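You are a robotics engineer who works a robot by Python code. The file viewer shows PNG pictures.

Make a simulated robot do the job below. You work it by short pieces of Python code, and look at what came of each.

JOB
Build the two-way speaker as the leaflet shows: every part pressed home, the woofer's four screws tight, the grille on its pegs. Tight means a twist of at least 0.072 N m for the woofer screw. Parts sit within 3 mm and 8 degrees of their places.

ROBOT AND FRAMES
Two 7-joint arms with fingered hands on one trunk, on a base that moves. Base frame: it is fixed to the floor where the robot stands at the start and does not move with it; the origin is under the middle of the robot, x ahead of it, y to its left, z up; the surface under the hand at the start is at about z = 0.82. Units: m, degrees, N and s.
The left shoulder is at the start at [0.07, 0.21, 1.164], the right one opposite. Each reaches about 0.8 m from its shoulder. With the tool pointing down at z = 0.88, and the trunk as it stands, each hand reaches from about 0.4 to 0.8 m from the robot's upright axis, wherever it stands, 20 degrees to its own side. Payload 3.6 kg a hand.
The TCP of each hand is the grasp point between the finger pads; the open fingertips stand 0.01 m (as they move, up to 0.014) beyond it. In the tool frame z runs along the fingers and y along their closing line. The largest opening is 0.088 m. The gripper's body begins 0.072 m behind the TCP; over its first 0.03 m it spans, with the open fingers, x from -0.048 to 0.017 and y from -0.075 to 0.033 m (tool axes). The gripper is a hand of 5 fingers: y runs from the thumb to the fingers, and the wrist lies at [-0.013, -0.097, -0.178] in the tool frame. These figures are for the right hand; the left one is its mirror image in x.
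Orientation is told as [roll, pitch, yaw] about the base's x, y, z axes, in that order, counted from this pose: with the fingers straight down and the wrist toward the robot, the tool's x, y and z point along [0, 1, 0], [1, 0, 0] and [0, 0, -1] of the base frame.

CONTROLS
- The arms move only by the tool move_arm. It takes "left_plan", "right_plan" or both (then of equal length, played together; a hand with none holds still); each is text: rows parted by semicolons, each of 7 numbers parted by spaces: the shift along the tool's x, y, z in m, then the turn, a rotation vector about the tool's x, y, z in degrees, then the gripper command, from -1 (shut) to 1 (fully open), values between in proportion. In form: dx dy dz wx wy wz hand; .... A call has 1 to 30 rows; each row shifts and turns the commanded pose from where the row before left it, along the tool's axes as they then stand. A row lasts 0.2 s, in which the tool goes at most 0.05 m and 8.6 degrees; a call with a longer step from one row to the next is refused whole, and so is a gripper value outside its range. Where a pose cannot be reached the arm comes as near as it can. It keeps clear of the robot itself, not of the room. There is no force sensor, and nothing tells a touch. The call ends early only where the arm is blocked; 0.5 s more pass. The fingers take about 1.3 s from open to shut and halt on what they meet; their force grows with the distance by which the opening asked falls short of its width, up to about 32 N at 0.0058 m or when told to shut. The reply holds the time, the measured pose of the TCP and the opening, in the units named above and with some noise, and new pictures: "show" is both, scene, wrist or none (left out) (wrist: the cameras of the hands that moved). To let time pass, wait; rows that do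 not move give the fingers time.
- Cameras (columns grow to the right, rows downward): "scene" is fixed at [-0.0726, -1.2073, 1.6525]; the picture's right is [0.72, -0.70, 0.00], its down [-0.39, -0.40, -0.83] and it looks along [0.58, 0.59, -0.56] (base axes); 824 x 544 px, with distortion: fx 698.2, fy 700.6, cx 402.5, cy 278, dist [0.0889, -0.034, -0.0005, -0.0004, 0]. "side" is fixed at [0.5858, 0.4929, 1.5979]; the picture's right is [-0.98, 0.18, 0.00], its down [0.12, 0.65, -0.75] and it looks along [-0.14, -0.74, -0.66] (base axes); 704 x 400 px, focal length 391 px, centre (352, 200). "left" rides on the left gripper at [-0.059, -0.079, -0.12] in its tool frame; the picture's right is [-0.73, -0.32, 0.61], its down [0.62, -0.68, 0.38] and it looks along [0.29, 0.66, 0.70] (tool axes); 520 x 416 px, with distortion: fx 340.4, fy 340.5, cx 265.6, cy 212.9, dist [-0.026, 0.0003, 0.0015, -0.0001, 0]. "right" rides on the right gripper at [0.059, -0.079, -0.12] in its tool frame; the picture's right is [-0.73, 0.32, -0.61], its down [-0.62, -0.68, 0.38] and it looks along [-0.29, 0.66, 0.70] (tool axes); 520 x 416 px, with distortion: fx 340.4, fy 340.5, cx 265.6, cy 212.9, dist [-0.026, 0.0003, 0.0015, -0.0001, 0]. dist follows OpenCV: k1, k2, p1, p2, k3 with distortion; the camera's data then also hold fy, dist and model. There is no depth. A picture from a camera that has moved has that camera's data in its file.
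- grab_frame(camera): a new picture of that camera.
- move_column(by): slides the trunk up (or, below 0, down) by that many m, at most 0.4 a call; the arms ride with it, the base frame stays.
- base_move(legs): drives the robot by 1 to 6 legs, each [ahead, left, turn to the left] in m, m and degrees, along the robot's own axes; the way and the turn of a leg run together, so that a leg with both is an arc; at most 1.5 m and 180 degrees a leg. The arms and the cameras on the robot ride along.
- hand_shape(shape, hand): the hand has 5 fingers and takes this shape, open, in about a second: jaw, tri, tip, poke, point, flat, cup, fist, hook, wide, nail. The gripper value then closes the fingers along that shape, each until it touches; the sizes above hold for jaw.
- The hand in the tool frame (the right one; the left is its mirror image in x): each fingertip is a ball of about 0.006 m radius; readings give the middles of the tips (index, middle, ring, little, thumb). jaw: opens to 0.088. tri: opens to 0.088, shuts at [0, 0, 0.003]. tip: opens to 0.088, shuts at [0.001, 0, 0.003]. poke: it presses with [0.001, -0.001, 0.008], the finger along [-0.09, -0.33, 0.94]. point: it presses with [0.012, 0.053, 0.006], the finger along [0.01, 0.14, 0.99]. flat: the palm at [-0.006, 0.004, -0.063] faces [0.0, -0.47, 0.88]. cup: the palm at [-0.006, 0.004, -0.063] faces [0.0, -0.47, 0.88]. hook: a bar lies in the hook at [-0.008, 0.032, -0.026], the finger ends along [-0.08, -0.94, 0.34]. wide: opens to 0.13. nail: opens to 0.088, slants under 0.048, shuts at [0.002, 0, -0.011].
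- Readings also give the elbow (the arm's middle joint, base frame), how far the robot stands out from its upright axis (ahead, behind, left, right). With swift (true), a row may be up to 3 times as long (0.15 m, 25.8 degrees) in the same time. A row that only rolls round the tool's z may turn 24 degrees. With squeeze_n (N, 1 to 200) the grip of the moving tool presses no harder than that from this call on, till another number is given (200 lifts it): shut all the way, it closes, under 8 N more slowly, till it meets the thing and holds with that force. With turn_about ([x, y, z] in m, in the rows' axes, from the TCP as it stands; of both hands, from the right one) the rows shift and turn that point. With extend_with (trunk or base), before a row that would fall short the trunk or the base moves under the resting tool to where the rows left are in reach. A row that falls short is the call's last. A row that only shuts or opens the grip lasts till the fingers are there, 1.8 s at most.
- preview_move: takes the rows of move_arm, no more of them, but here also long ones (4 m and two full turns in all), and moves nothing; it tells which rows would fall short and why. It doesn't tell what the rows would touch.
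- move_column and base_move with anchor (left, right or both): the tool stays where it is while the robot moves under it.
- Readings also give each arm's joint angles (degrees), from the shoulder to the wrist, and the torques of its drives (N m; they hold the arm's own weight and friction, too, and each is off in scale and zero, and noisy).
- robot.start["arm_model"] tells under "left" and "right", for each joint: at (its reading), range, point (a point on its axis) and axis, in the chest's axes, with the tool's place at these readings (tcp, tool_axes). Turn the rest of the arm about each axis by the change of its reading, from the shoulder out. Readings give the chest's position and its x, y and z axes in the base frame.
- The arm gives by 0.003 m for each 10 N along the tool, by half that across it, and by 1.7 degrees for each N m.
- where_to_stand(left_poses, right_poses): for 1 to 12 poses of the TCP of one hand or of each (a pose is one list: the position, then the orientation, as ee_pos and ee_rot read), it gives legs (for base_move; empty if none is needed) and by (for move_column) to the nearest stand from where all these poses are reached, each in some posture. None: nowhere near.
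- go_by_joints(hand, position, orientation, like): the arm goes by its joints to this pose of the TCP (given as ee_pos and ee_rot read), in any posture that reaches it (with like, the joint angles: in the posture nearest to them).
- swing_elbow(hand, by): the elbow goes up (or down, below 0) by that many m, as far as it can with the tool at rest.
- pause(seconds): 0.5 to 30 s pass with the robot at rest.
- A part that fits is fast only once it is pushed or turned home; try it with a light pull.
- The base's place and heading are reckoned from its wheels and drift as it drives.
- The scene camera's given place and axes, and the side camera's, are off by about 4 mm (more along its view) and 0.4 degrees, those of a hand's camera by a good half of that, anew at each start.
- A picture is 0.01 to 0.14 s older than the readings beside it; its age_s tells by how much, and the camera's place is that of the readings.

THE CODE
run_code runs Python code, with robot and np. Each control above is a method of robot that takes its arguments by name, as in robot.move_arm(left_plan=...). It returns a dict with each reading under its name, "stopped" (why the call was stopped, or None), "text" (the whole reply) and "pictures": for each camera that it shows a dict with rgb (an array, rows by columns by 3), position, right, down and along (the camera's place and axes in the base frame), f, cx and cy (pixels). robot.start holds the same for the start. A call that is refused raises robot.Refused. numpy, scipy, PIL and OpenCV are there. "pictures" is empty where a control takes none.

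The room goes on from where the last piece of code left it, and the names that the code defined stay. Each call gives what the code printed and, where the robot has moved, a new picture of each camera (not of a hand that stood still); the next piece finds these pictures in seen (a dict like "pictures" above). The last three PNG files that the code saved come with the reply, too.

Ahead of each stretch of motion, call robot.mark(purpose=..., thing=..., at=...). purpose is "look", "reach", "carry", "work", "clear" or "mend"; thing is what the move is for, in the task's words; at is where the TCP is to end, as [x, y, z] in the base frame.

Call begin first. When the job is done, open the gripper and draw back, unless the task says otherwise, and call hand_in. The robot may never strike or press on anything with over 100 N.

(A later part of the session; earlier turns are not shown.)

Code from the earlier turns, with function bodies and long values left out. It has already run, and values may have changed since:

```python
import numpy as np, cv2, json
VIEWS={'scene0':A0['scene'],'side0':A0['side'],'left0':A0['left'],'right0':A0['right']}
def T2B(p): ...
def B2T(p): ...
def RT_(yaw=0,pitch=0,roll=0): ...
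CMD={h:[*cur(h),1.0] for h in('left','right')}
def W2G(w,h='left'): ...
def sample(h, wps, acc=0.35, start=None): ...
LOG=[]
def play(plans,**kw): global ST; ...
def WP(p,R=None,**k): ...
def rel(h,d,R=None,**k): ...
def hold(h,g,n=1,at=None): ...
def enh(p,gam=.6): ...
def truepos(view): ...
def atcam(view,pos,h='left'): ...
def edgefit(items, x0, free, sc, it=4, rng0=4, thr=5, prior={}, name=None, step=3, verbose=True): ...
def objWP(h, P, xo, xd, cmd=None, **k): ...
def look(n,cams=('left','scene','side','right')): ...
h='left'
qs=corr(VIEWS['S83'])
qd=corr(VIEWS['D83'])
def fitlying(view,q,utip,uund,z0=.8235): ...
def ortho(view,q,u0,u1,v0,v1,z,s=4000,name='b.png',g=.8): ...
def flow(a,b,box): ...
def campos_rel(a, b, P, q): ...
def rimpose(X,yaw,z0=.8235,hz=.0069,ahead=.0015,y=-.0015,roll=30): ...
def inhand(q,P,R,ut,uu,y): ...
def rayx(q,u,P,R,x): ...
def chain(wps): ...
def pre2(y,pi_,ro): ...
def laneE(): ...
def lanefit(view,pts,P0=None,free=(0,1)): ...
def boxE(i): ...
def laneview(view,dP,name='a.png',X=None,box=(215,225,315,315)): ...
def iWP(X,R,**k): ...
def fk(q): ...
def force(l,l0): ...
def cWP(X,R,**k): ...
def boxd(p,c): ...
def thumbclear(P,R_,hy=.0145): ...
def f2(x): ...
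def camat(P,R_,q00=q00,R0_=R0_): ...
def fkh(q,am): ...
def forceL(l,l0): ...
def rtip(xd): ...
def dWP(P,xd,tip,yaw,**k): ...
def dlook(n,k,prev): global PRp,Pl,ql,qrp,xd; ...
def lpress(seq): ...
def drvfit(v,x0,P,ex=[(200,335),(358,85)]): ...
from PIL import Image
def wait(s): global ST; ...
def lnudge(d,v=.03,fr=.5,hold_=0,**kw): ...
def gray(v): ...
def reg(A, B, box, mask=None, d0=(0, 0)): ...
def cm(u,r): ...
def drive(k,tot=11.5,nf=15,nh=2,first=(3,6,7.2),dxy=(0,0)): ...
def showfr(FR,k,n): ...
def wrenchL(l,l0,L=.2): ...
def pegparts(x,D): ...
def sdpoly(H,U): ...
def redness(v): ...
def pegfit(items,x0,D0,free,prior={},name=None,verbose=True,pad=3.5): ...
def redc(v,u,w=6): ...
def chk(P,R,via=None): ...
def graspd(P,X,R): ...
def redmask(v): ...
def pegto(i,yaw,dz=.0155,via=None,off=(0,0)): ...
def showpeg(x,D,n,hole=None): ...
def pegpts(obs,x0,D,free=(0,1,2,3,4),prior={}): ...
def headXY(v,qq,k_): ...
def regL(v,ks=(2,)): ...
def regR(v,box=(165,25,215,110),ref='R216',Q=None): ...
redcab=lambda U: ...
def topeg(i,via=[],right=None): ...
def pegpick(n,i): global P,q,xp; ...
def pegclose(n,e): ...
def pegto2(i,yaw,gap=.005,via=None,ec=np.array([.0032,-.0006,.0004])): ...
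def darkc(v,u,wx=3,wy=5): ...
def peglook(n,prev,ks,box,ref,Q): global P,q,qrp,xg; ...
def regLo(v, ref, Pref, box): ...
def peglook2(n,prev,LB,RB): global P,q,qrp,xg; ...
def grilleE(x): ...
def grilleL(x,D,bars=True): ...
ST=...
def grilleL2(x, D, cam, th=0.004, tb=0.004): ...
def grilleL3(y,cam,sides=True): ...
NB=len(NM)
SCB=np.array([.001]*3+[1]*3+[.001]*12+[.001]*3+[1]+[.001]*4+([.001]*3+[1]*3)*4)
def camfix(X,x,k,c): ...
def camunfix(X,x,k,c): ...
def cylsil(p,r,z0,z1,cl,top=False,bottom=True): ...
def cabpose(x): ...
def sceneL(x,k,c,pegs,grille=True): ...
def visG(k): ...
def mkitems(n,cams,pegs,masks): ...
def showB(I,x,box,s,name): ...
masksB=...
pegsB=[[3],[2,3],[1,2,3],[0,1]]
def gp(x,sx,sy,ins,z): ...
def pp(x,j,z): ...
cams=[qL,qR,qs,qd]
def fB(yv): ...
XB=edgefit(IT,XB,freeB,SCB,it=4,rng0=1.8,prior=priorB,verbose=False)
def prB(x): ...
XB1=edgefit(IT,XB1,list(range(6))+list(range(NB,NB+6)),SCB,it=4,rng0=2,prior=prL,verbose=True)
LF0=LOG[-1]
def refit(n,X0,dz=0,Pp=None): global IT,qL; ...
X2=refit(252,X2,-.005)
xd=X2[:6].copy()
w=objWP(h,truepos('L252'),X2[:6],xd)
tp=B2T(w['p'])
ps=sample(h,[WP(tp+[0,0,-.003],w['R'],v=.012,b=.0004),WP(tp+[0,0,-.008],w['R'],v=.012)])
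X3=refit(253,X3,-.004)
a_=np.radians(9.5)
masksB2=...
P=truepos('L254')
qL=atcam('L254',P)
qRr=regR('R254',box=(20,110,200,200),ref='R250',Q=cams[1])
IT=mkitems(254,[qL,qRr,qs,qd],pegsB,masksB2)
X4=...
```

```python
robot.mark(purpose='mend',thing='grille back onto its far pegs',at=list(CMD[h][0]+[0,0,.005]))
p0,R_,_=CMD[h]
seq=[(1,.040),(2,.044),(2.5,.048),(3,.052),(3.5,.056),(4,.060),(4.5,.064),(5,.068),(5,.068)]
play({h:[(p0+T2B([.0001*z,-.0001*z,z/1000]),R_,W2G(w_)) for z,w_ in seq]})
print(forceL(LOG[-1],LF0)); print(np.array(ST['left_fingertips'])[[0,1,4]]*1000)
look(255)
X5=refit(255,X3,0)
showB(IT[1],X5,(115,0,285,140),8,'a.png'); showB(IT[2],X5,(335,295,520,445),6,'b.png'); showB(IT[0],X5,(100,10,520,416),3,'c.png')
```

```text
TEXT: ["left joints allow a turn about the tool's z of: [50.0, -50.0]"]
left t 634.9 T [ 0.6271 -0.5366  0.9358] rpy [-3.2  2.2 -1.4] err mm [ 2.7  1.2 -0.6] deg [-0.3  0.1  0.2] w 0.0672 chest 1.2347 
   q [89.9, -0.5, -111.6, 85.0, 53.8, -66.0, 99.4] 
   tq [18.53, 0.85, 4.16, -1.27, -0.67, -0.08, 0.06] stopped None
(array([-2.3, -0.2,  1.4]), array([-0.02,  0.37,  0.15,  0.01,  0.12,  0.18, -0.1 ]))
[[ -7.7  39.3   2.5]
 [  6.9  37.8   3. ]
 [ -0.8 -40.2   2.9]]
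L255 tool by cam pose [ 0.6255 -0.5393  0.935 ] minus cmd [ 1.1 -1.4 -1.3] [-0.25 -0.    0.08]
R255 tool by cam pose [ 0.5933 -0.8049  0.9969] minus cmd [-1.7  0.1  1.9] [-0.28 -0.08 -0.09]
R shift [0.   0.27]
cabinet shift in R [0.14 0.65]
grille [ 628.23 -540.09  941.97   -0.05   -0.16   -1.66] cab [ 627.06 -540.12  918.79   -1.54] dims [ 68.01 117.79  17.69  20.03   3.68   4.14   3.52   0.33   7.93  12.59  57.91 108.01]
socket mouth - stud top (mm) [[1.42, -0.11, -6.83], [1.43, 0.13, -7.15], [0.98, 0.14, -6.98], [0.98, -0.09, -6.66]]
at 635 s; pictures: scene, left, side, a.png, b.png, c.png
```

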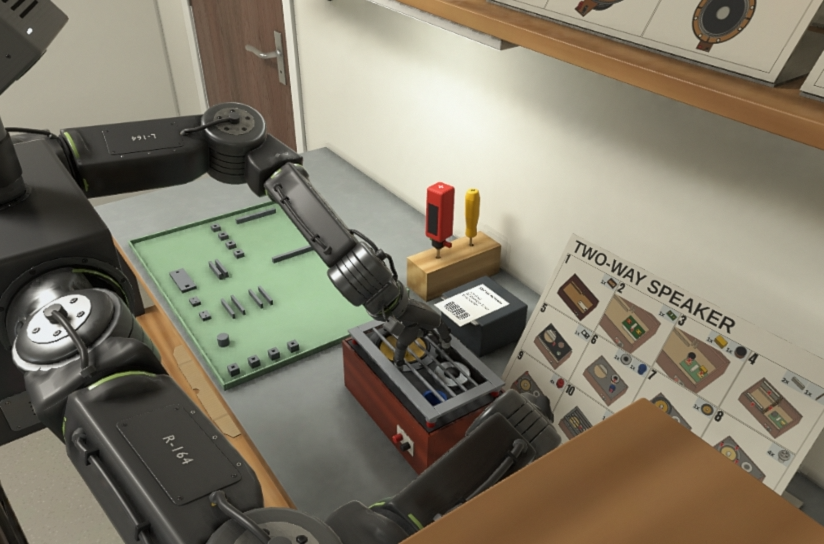

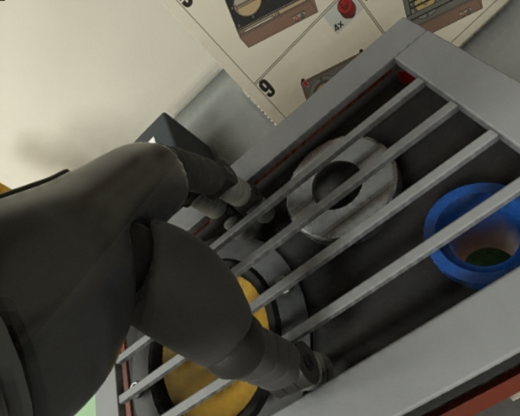

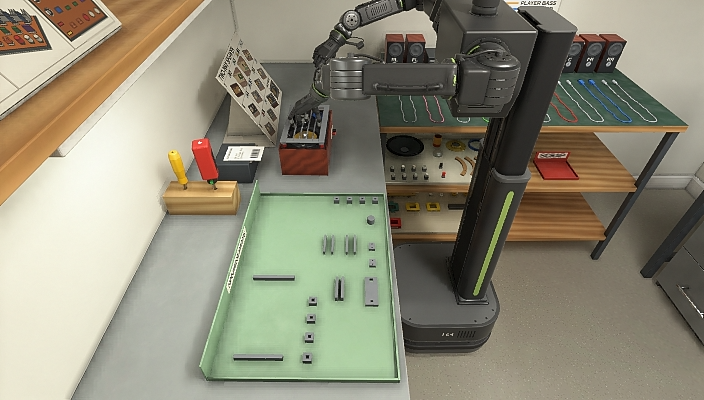

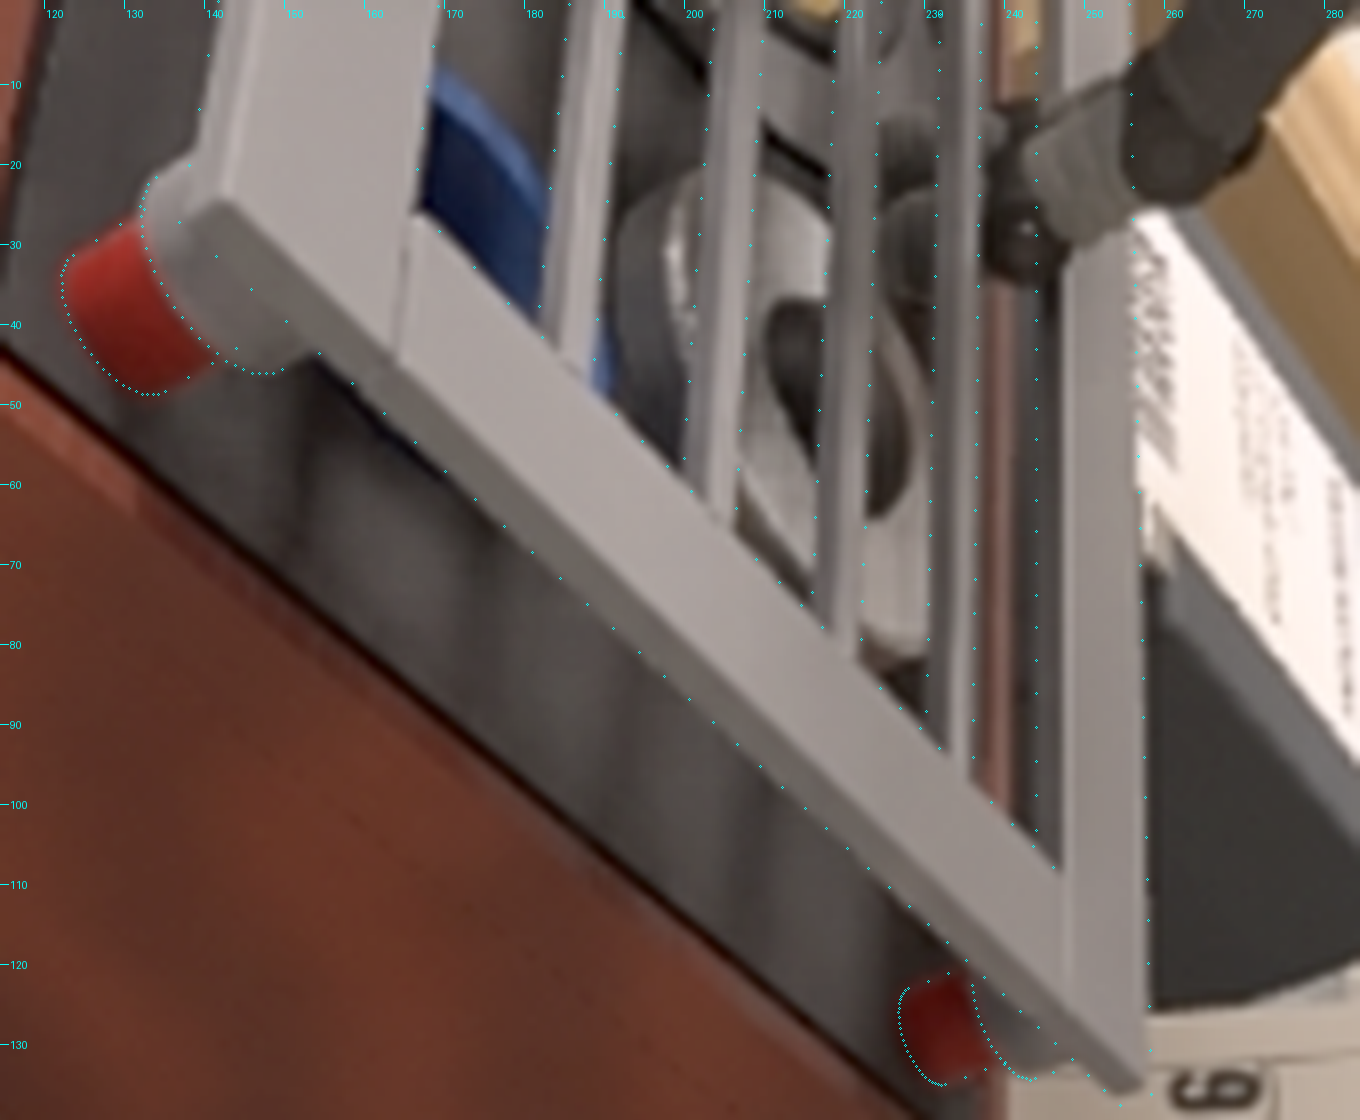

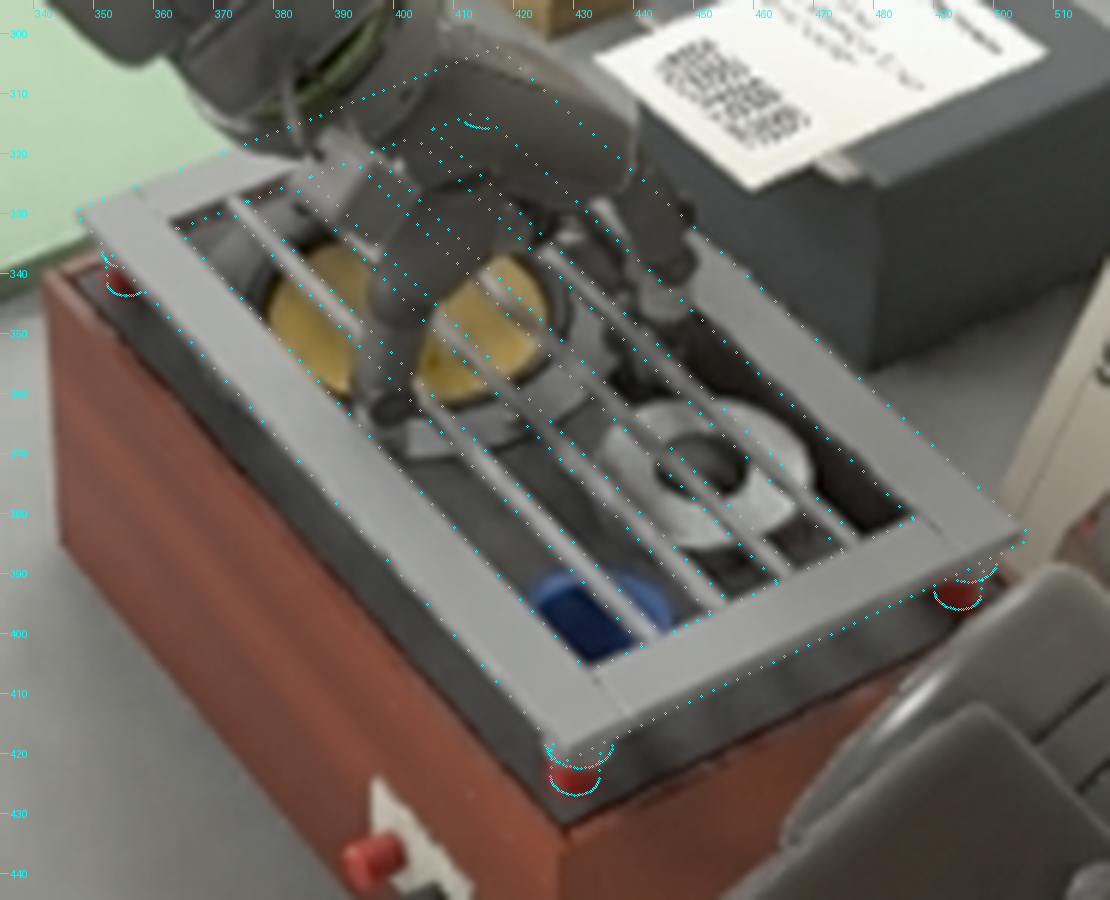

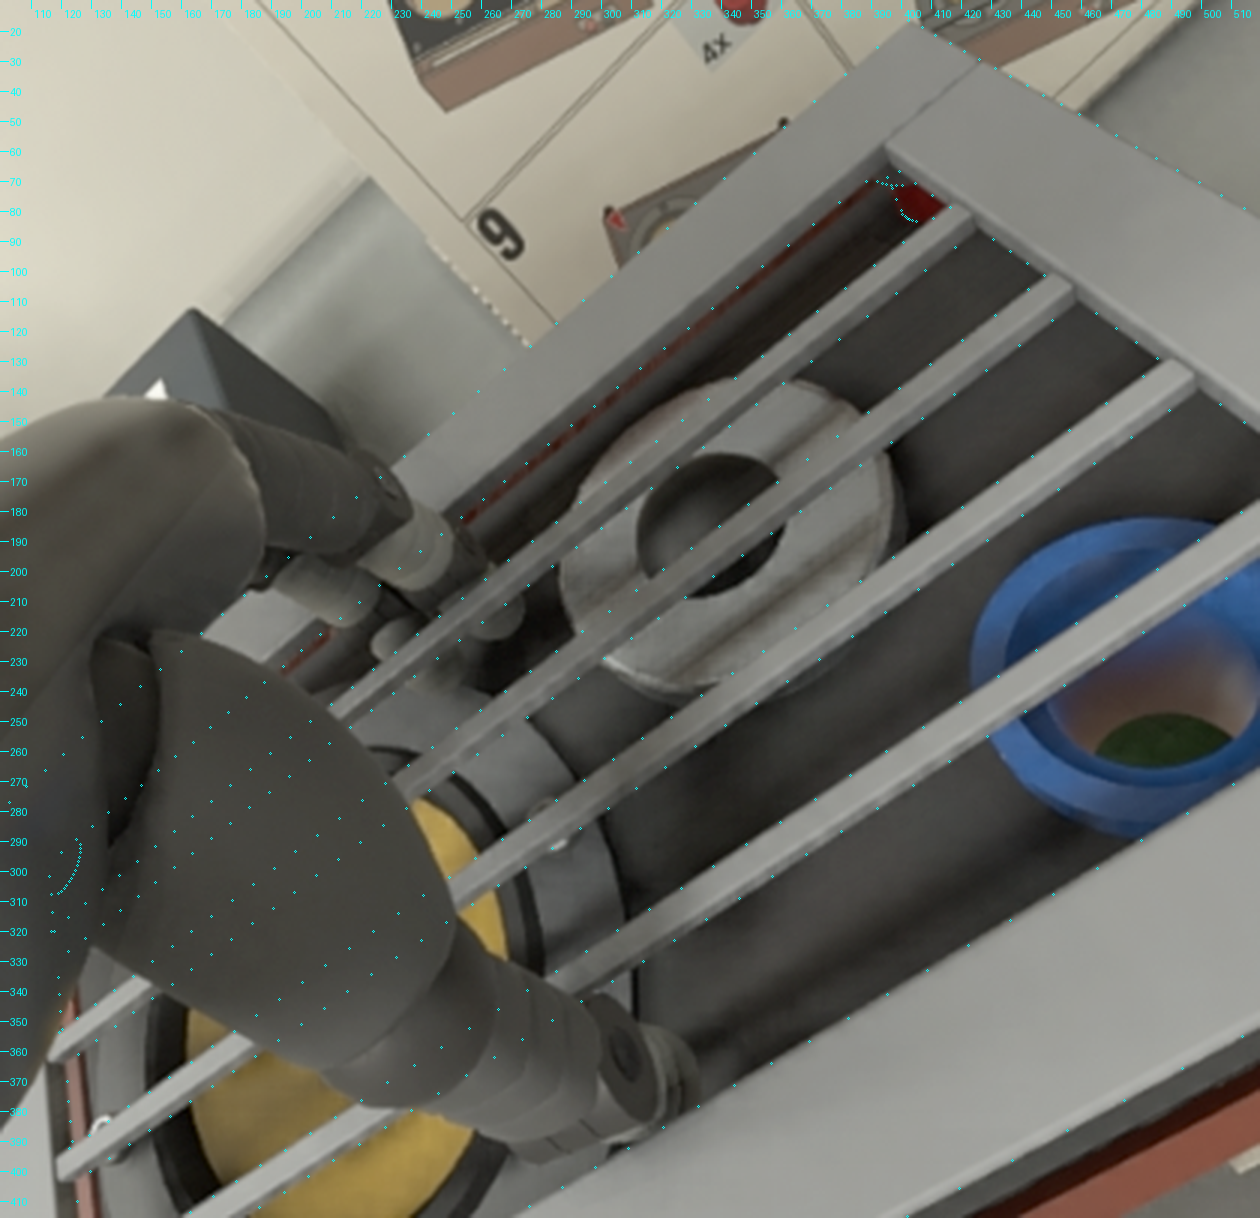

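```python
last=None
for i,l in enumerate(LOG):
    if 'left_shape' not in l: continue
    key=(l['left_shape'],l['right_shape'])
    if key!=last: print(i,l['time_s'],key)
    last=key
for i,l in enumerate(LOG):
    if i>2 and 'left_shape' in l and l['time_s']<270 and 'left_shape' in LOG[i-1]:
        d=np.linalg.norm(np.array(l['left_ee_pos'])-LOG[i-1]['left_ee_pos'])
        if d<.03:
            F=forceL(l,LOG[i-1])[0]
            if F[2]>8: print(i,l['time_s'],l['left_shape'],l['left_width'],B2T(np.array(l['left_ee_pos'])),l['left_ee_rot'],F,(np.array(l['left_fingertips'])[[0,1,4]]*1000).round(0).tolist())
```

```text
0 8.9 ('tri', 'jaw')
102 269.4 ('tri', 'nail')
141 353.9 ('tri', 'tip')
145 363.0 ('tri', 'nail')
235 543.0 ('tip', 'nail')
269 615.7 ('tri', 'nail')
10 35.0 tri 0.0001 [ 0.6186 -0.6021  0.8685] [-0.3, -0.3, -10.0] [-0.3  2.3 31.1] [[-5.0, -4.0, 0.0], [8.0, 0.0, 3.0], [-0.0, 2.0, -1.0]]
12 39.1 tri 0.0292 [ 0.6185 -0.6042  0.8528] [0.0, -0.2, -9.9] [ 1.7  0.6 16.1] [[-7.0, 21.0, 5.0], [7.0, 20.0, 3.0], [0.0, -22.0, 4.0]]
13 40.0 tri 0.0306 [ 0.6185 -0.6049  0.852 ] [-0.2, -2.0, -9.8] [-0.5  1.2  8.5] [[-7.0, 21.0, 3.0], [7.0, 20.0, 3.0], [0.0, -22.0, 4.0]]
28 79.9 tri 0.0182 [ 0.6209 -0.5754  0.8597] [-2.9, -0.2, -8.8] [-2.2  6.   9.2] [[-8.0, 14.0, 3.0], [7.0, 12.0, 3.0], [1.0, -16.0, 2.0]]
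41 108.7 tri 0.0062 [ 0.6722 -0.4819  0.8967] [0.0, -32.0, -11.2] [-9.1  5.9 21.6] [[-8.0, 8.0, 3.0], [7.0, 9.0, 3.0], [0.0, -9.0, 2.0]]
47 125.6 tri 0.0054 [ 0.5837 -0.4814  0.8947] [0.1, 31.3, -11.5] [ 3.2 -0.3 17.7] [[-8.0, 8.0, 3.0], [8.0, 7.0, 3.0], [0.0, -10.0, 4.0]]
54 143.9 tri 0.0012 [ 0.6248 -0.5477  0.8888] [1.0, -2.0, -102.1] [2.8 0.2 9.6] [[-10.0, 4.0, 3.0], [7.0, 4.0, 1.0], [-0.0, -8.0, 2.0]]
62 170.3 tri 0.0226 [ 0.646  -0.5472  0.9161] [-7.2, -0.3, -88.0] [ 0.2  0.3 14.2] [[-8.0, 18.0, 4.0], [7.0, 20.0, 2.0], [1.0, -22.0, 2.0]]
70 190.9 tri 0.0415 [ 0.6525 -0.5837  0.9287] [-0.3, -0.3, -39.9] [-1.   3.4 11.1] [[-7.0, 31.0, 3.0], [8.0, 28.0, 3.0], [0.0, -31.0, 3.0]]
71 191.5 tri 0.0415 [ 0.6523 -0.5836  0.9286] [-0.5, -0.3, -39.7] [ 0.4 -0.4  9.2] [[-7.0, 31.0, 3.0], [8.0, 28.0, 3.0], [0.0, -31.0, 3.0]]
79 209.7 tri 0.0223 [ 0.598  -0.6134  0.9298] [-0.1, -0.1, -49.9] [ 2.7  2.1 20.8] [[-7.0, 18.0, 3.0], [8.0, 16.0, 3.0], [-1.0, -24.0, 3.0]]
82 215.1 tri 0.0224 [ 0.5961 -0.612   0.938 ] [0.0, -0.6, -50.2] [ 2.8  0.7 19.2] [[-8.0, 18.0, 3.0], [8.0, 17.0, 2.0], [-0.0, -18.0, 3.0]]
91 237.4 tri 0.0113 [ 0.6268 -0.4812  0.9246] [-0.8, -2.8, -17.4] [-0.5  2.3 16.2] [[-7.0, 12.0, 4.0], [8.0, 10.0, 3.0], [-1.0, -12.0, 2.0]]
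100 259.0 tri 0.029 [ 0.5333 -0.2909  1.0389] [12.3, -0.9, -100.5] [ 0.5  0.1 11. ] [[-7.0, 21.0, 3.0], [8.0, 20.0, 3.0], [-1.0, -26.0, 3.0]]
at 635 s; pictures: none, as the robot has not moved
```

```python
P6=truepos('L255'); c=B2T(qL['position'])
gc=camfix(X5[None,:3],X5,0,c)[0]; print('grille centre - TCP (mm)',((gc-P6)*1000).round(1),(X5[NB:NB+6]/SCB[NB:NB+6]).round(2))
d=gc-P6; Rg=RT_(-1.5,-.3,.2)
ps=sample(h,[rel(h,[d[0]*.7,0,.003],g=W2G(.068),v=.015,b=.001),rel(h,[d[0],0,.007],g=W2G(.071),v=.02,b=.002),rel(h,[d[0],0,d[2]+.0115],v=.04,b=.002),rel(h,[d[0],d[1],d[2]+.015],Rg,v=.04)])
ps+=hold(h,W2G(.048),at=ps[-1])
robot.mark(purpose='reach',thing='top of the grille',at=list(ps[-1][0]))
play({h:ps}); print(np.array(ST['left_fingertips'])[[0,1,4]]*1000)
look(256)
X6=X5.copy(); X6[NB:NB+6]=XB1[NB:NB+6]
X6=refit(256,X6,0)
P7=truepos('L256'); gc=camfix(X6[None,:3],X6,0,B2T(qL['position']))[0]; print('grille centre - TCP (mm)',((gc-P7)*1000).round(1))
showB(IT[1],X6,(115,0,285,140),8,'a.png'); showB(IT[0],X6,(100,10,520,416),3,'c.png')
```

```text
grille centre - TCP (mm) [ 1.8 -0.2  7.5] [ 0.31 -0.2   0.98  0.52  0.23  0.2 ]
TEXT: ["left joints allow a turn about the tool's z of: [60.0, -40.0]"]
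left t 637.8 T [ 0.6294 -0.5391  0.9572] rpy [-0.1 -0.1 -1.3] err mm [ 3.2 -1.  -1.7] deg [-0.3  0.2  0.2] w 0.0473 chest 1.2316 
   q [91.9, -1.5, -109.8, 85.8, 54.0, -70.9, 98.0] 
   tq [18.56, 0.11, 4.51, -0.57, -0.45, -0.09, 0.1] stopped None
[[ -8.2  30.1   2.6]
 [  7.6  30.1   3.5]
 [ -0.1 -30.2   2.7]]
L256 tool by cam pose [ 0.6282 -0.5379  0.9576] minus cmd [ 2.   0.1 -1.3] [-0.2   0.25  0.17]
R256 tool by cam pose [ 0.5937 -0.8049  0.9966] minus cmd [-1.3  0.1  1.6] [-0.28 -0.06 -0.08]
R shift [-0.02  0.1 ]
cabinet shift in R [0.01 0.13]
grille [ 627.66 -539.82  942.13    0.02   -0.26   -1.75] cab [ 626.98 -540.21  918.79   -1.62] dims [ 68.01 117.79  17.69  20.03   3.68   4.14   3.52   0.33   7.93  12.59  57.91 108.01]
socket mouth - stud top (mm) [[0.97, 0.26, -6.44], [0.98, 0.51, -6.95], [0.5, 0.53, -7.06], [0.49, 0.27, -6.54]]
grille centre - TCP (mm) [ -1.2   1.  -14.3]
at 638 s; pictures: scene, left, side, a.png, c.png
```

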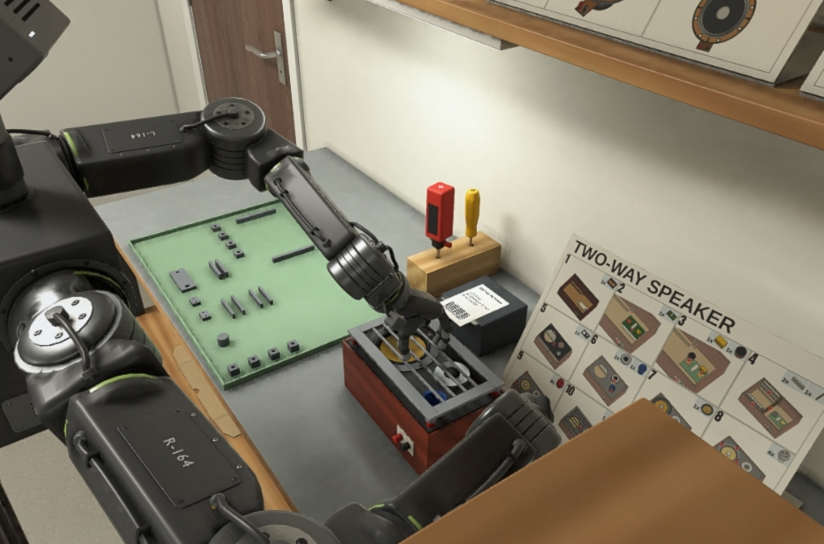

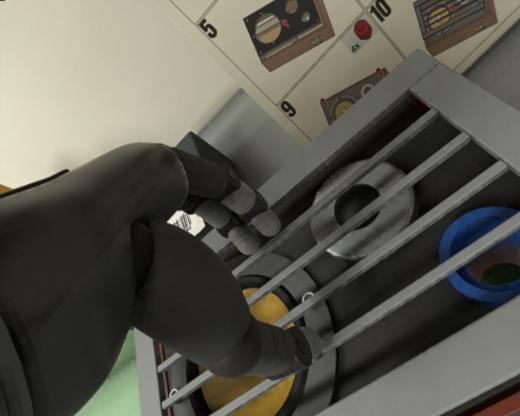

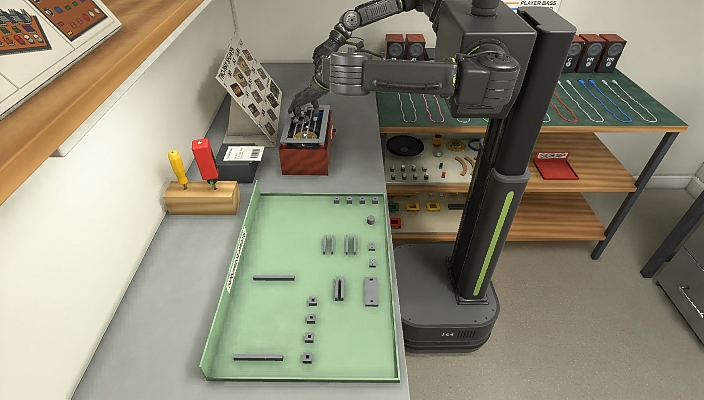

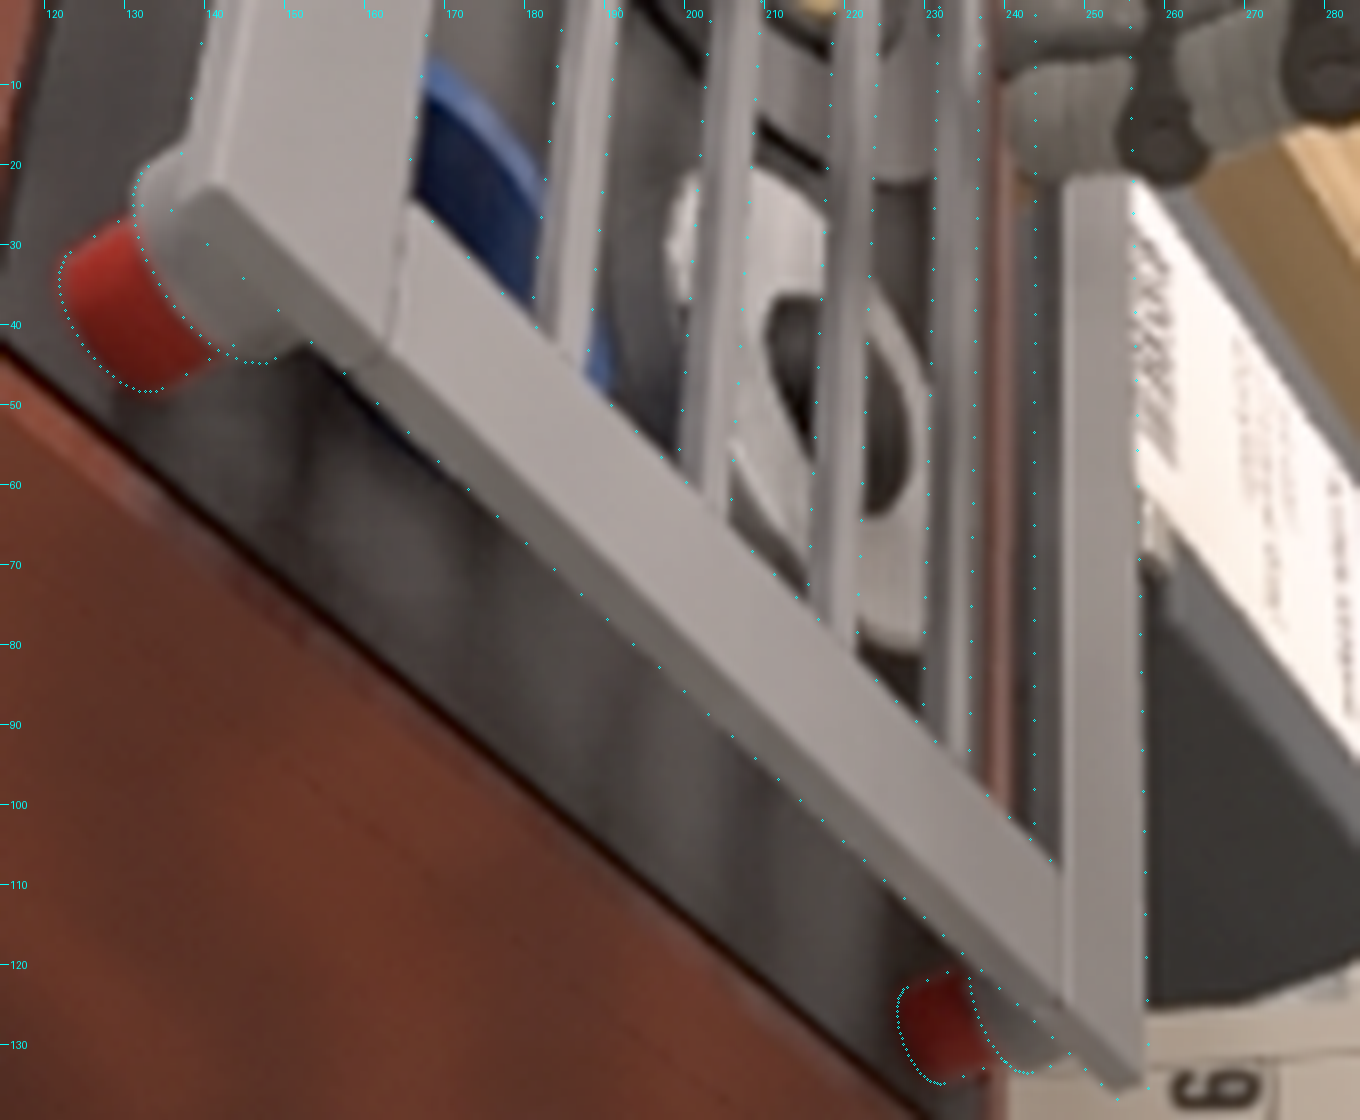

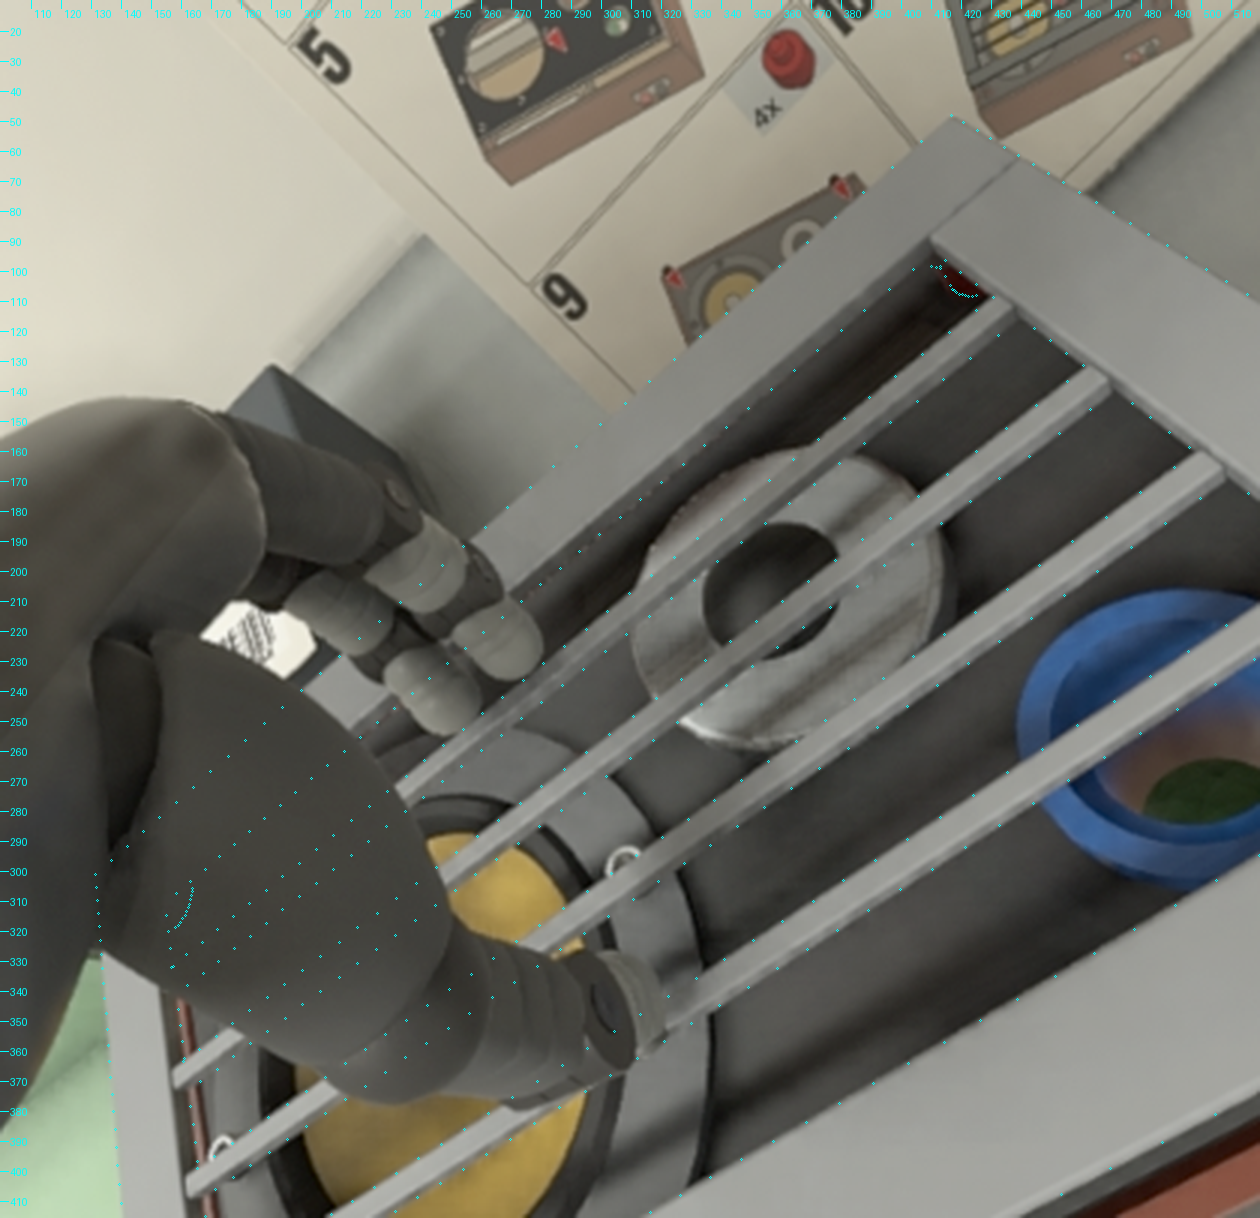

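```python
LF0=LOG[-1]
robot.mark(purpose='work',thing='press the grille home',at=list(CMD[h][0]+[0,0,-.008]))
ps=sample(h,[rel(h,[-.001,.0006,-.004],v=.02,b=.001),rel(h,[-.001,.0006,-.0135],v=.012)]); ps+=hold(h,ps[-1][2],1,at=ps[-1])
play({h:ps}); print(forceL(LOG[-1],LF0)); print(np.array(ST['left_fingertips'])[[0,1,4]]*1000)
look(257)
X7=refit(257,X6,-.001)
showB(IT[1],X7,(115,0,285,140),8,'a.png'); showB(IT[0],X7,(100,10,520,416),3,'c.png')
```

```text
TEXT: ["left joints allow a turn about the tool's z of: [60.0, -40.0]"]
left t 639.8 T [ 0.6268 -0.5367  0.9509] rpy [-0.3 -1.2 -1.5] err mm [1.6 0.8 5.5] deg [-0.5 -0.9 -0. ] w 0.0479 chest 1.2331 
   q [91.1, -1.4, -110.4, 86.0, 52.0, -70.5, 99.1] 
   tq [9.17, 1.42, -0.45, 0.06, 1.22, -0.3, -0.03] stopped None
(array([-0.8, -1. , 19.2]), array([-0.96,  0.74,  1.34, -0.08, -0.01, -0.07,  0.05]))
[[ -7.2  28.5   3.2]
 [  7.   30.1   2.8]
 [  0.4 -31.    3.1]]
L257 tool by cam pose [ 0.6273 -0.539   0.9519] minus cmd [ 2.2 -1.5  6.5] [-0.41 -0.89 -0.  ]
R257 tool by cam pose [ 0.5923 -0.8046  0.9968] minus cmd [-2.7  0.4  1.8] [-0.16 -0.13 -0.07]
R shift [0.23 0.67]
cabinet shift in R [0.95 1.69]
grille [ 627.28 -540.01  940.89    0.03   -0.01   -1.49] cab [ 627.1  -540.45  918.79   -1.45] dims [ 68.01 117.79  17.69  20.03   3.68   4.14   3.52   0.33   7.93  12.59  57.91 108.01]
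socket mouth - stud top (mm) [[0.26, 0.41, -7.92], [0.26, 0.49, -7.93], [0.11, 0.49, -8.06], [0.11, 0.41, -8.04]]
at 640 s; pictures: scene, left, side, a.png, c.png
```

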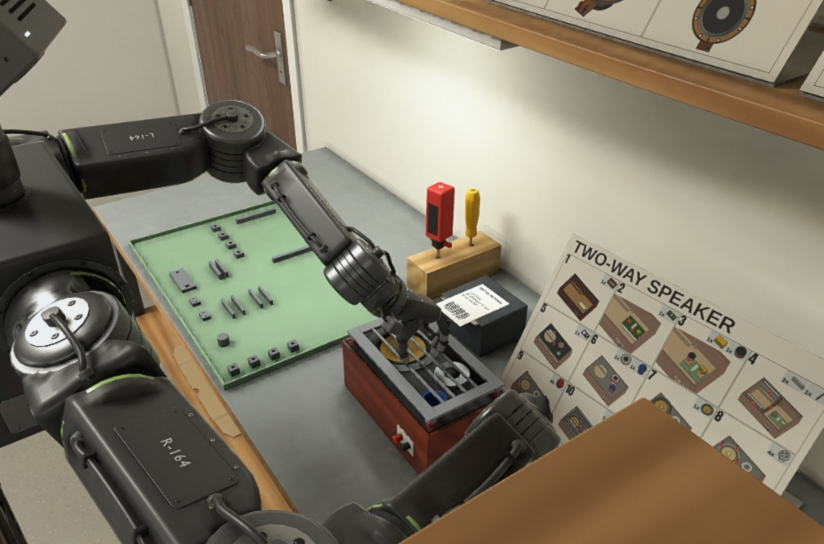

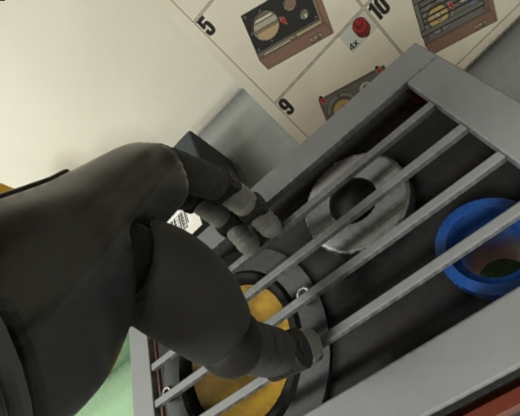

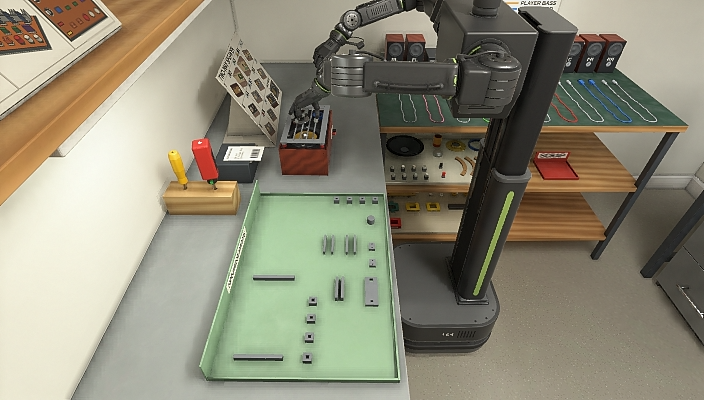

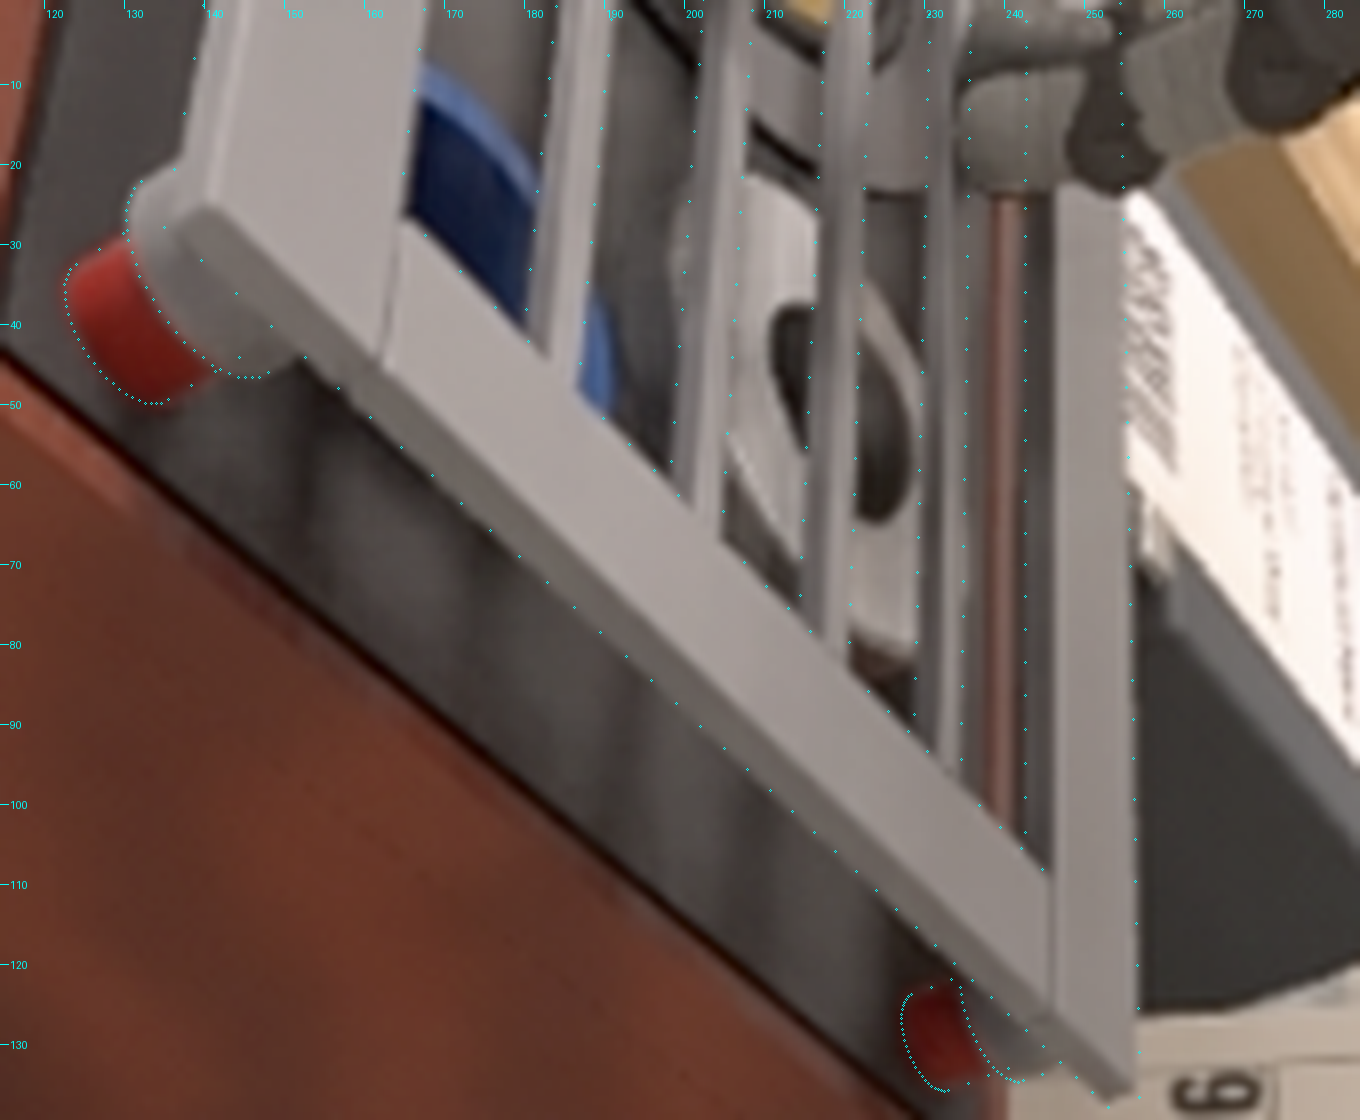

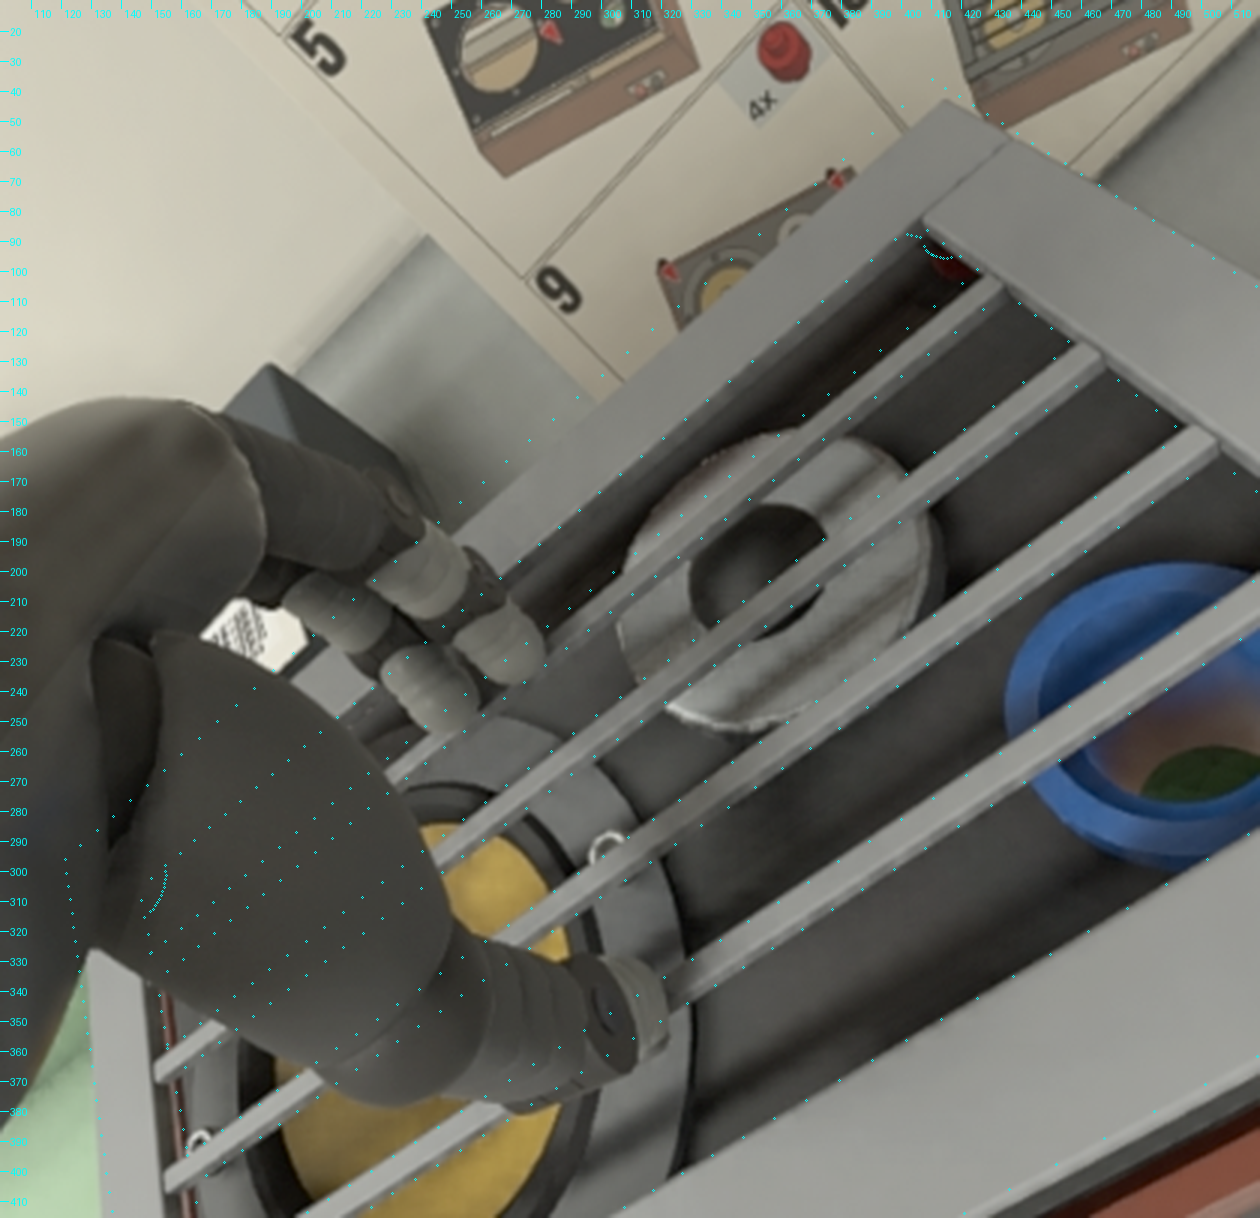

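```python
ps=sample(h,[rel(h,[0,0,.0095],v=.03,b=.0005),rel(h,[0,0,.012],v=.03)]); ps+=hold(h,W2G(.070),at=ps[-1])
play({h:ps}); print(forceL(LOG[-1],LF0)); print(np.array(ST['left_fingertips'])[[0,1,4]]*1000)
look(258)
X8=X7.copy(); X8[NB:NB+6]=X6[NB:NB+6]; X8[18:22]=X6[18:22]
X8=refit(258,X8,0)
P8=truepos('L258'); gc=camfix(X8[None,:3],X8,0,B2T(qL['position']))[0]; print('grille centre - TCP (mm)',((gc-P8)*1000).round(1))
ims=[np.array(Image.fromarray(enh(VIEWS[v],.7)).crop(b).resize((480,480),Image.LANCZOS)) for b in((116,12,164,60),(218,104,258,144)) for v in('R256','R257','R258')]
Image.fromarray(np.vstack([np.hstack(ims[:3]),np.hstack(ims[3:])])).save('a.png'); showB(IT[0],X8,(100,10,520,416),3,'c.png')
```

```text
TEXT: ["left joints allow a turn about the tool's z of: [60.0, -40.0]"]
left t 641.1 T [ 0.6291 -0.536   0.9564] rpy [ 0.  -0.1 -1.4] err mm [ 3.9  1.5 -1. ] deg [-0.2  0.2  0.1] w 0.0704 chest 1.2314 
   q [91.6, -1.0, -109.5, 86.4, 53.5, -71.3, 98.1] 
   tq [18.05, -0.38, 4.55, -0.49, -0.44, -0.1, 0.1] stopped None
(array([0.2, 0.6, 0.7]), array([-0.14, -0.18,  0.1 , -0.09, -0.07, -0.13, -0.01]))
[[ -7.7  39.5   4.2]
 [  8.3  40.7   3.6]
 [  0.3 -42.1   3.6]]
L258 tool by cam pose [ 0.6263 -0.5371  0.9573] minus cmd [ 1.1  0.3 -0.1] [-0.12  0.13  0.15]
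R258 tool by cam pose [ 0.594  -0.805   0.9974] minus cmd [-1.   0.   2.4] [-0.21 -0.11 -0.13]
R shift [-0.23  0.1 ]
cabinet shift in R [-0.45  0.11]
grille [ 627.34 -539.73  940.82   -0.01   -0.27   -1.73] cab [ 626.56 -540.16  918.79   -1.46] dims [ 68.01 117.79  17.69  20.03   3.68   4.14   3.52   0.33   7.93  12.59  57.91 108.01]
socket mouth - stud top (mm) [[1.36, 0.14, -7.8], [1.37, 0.7, -8.33], [0.33, 0.73, -8.33], [0.31, 0.17, -7.79]]
grille centre - TCP (mm) [ -0.4  -0.9 -14.5]
at 641 s; pictures: scene, left, side, a.png, c.png
```

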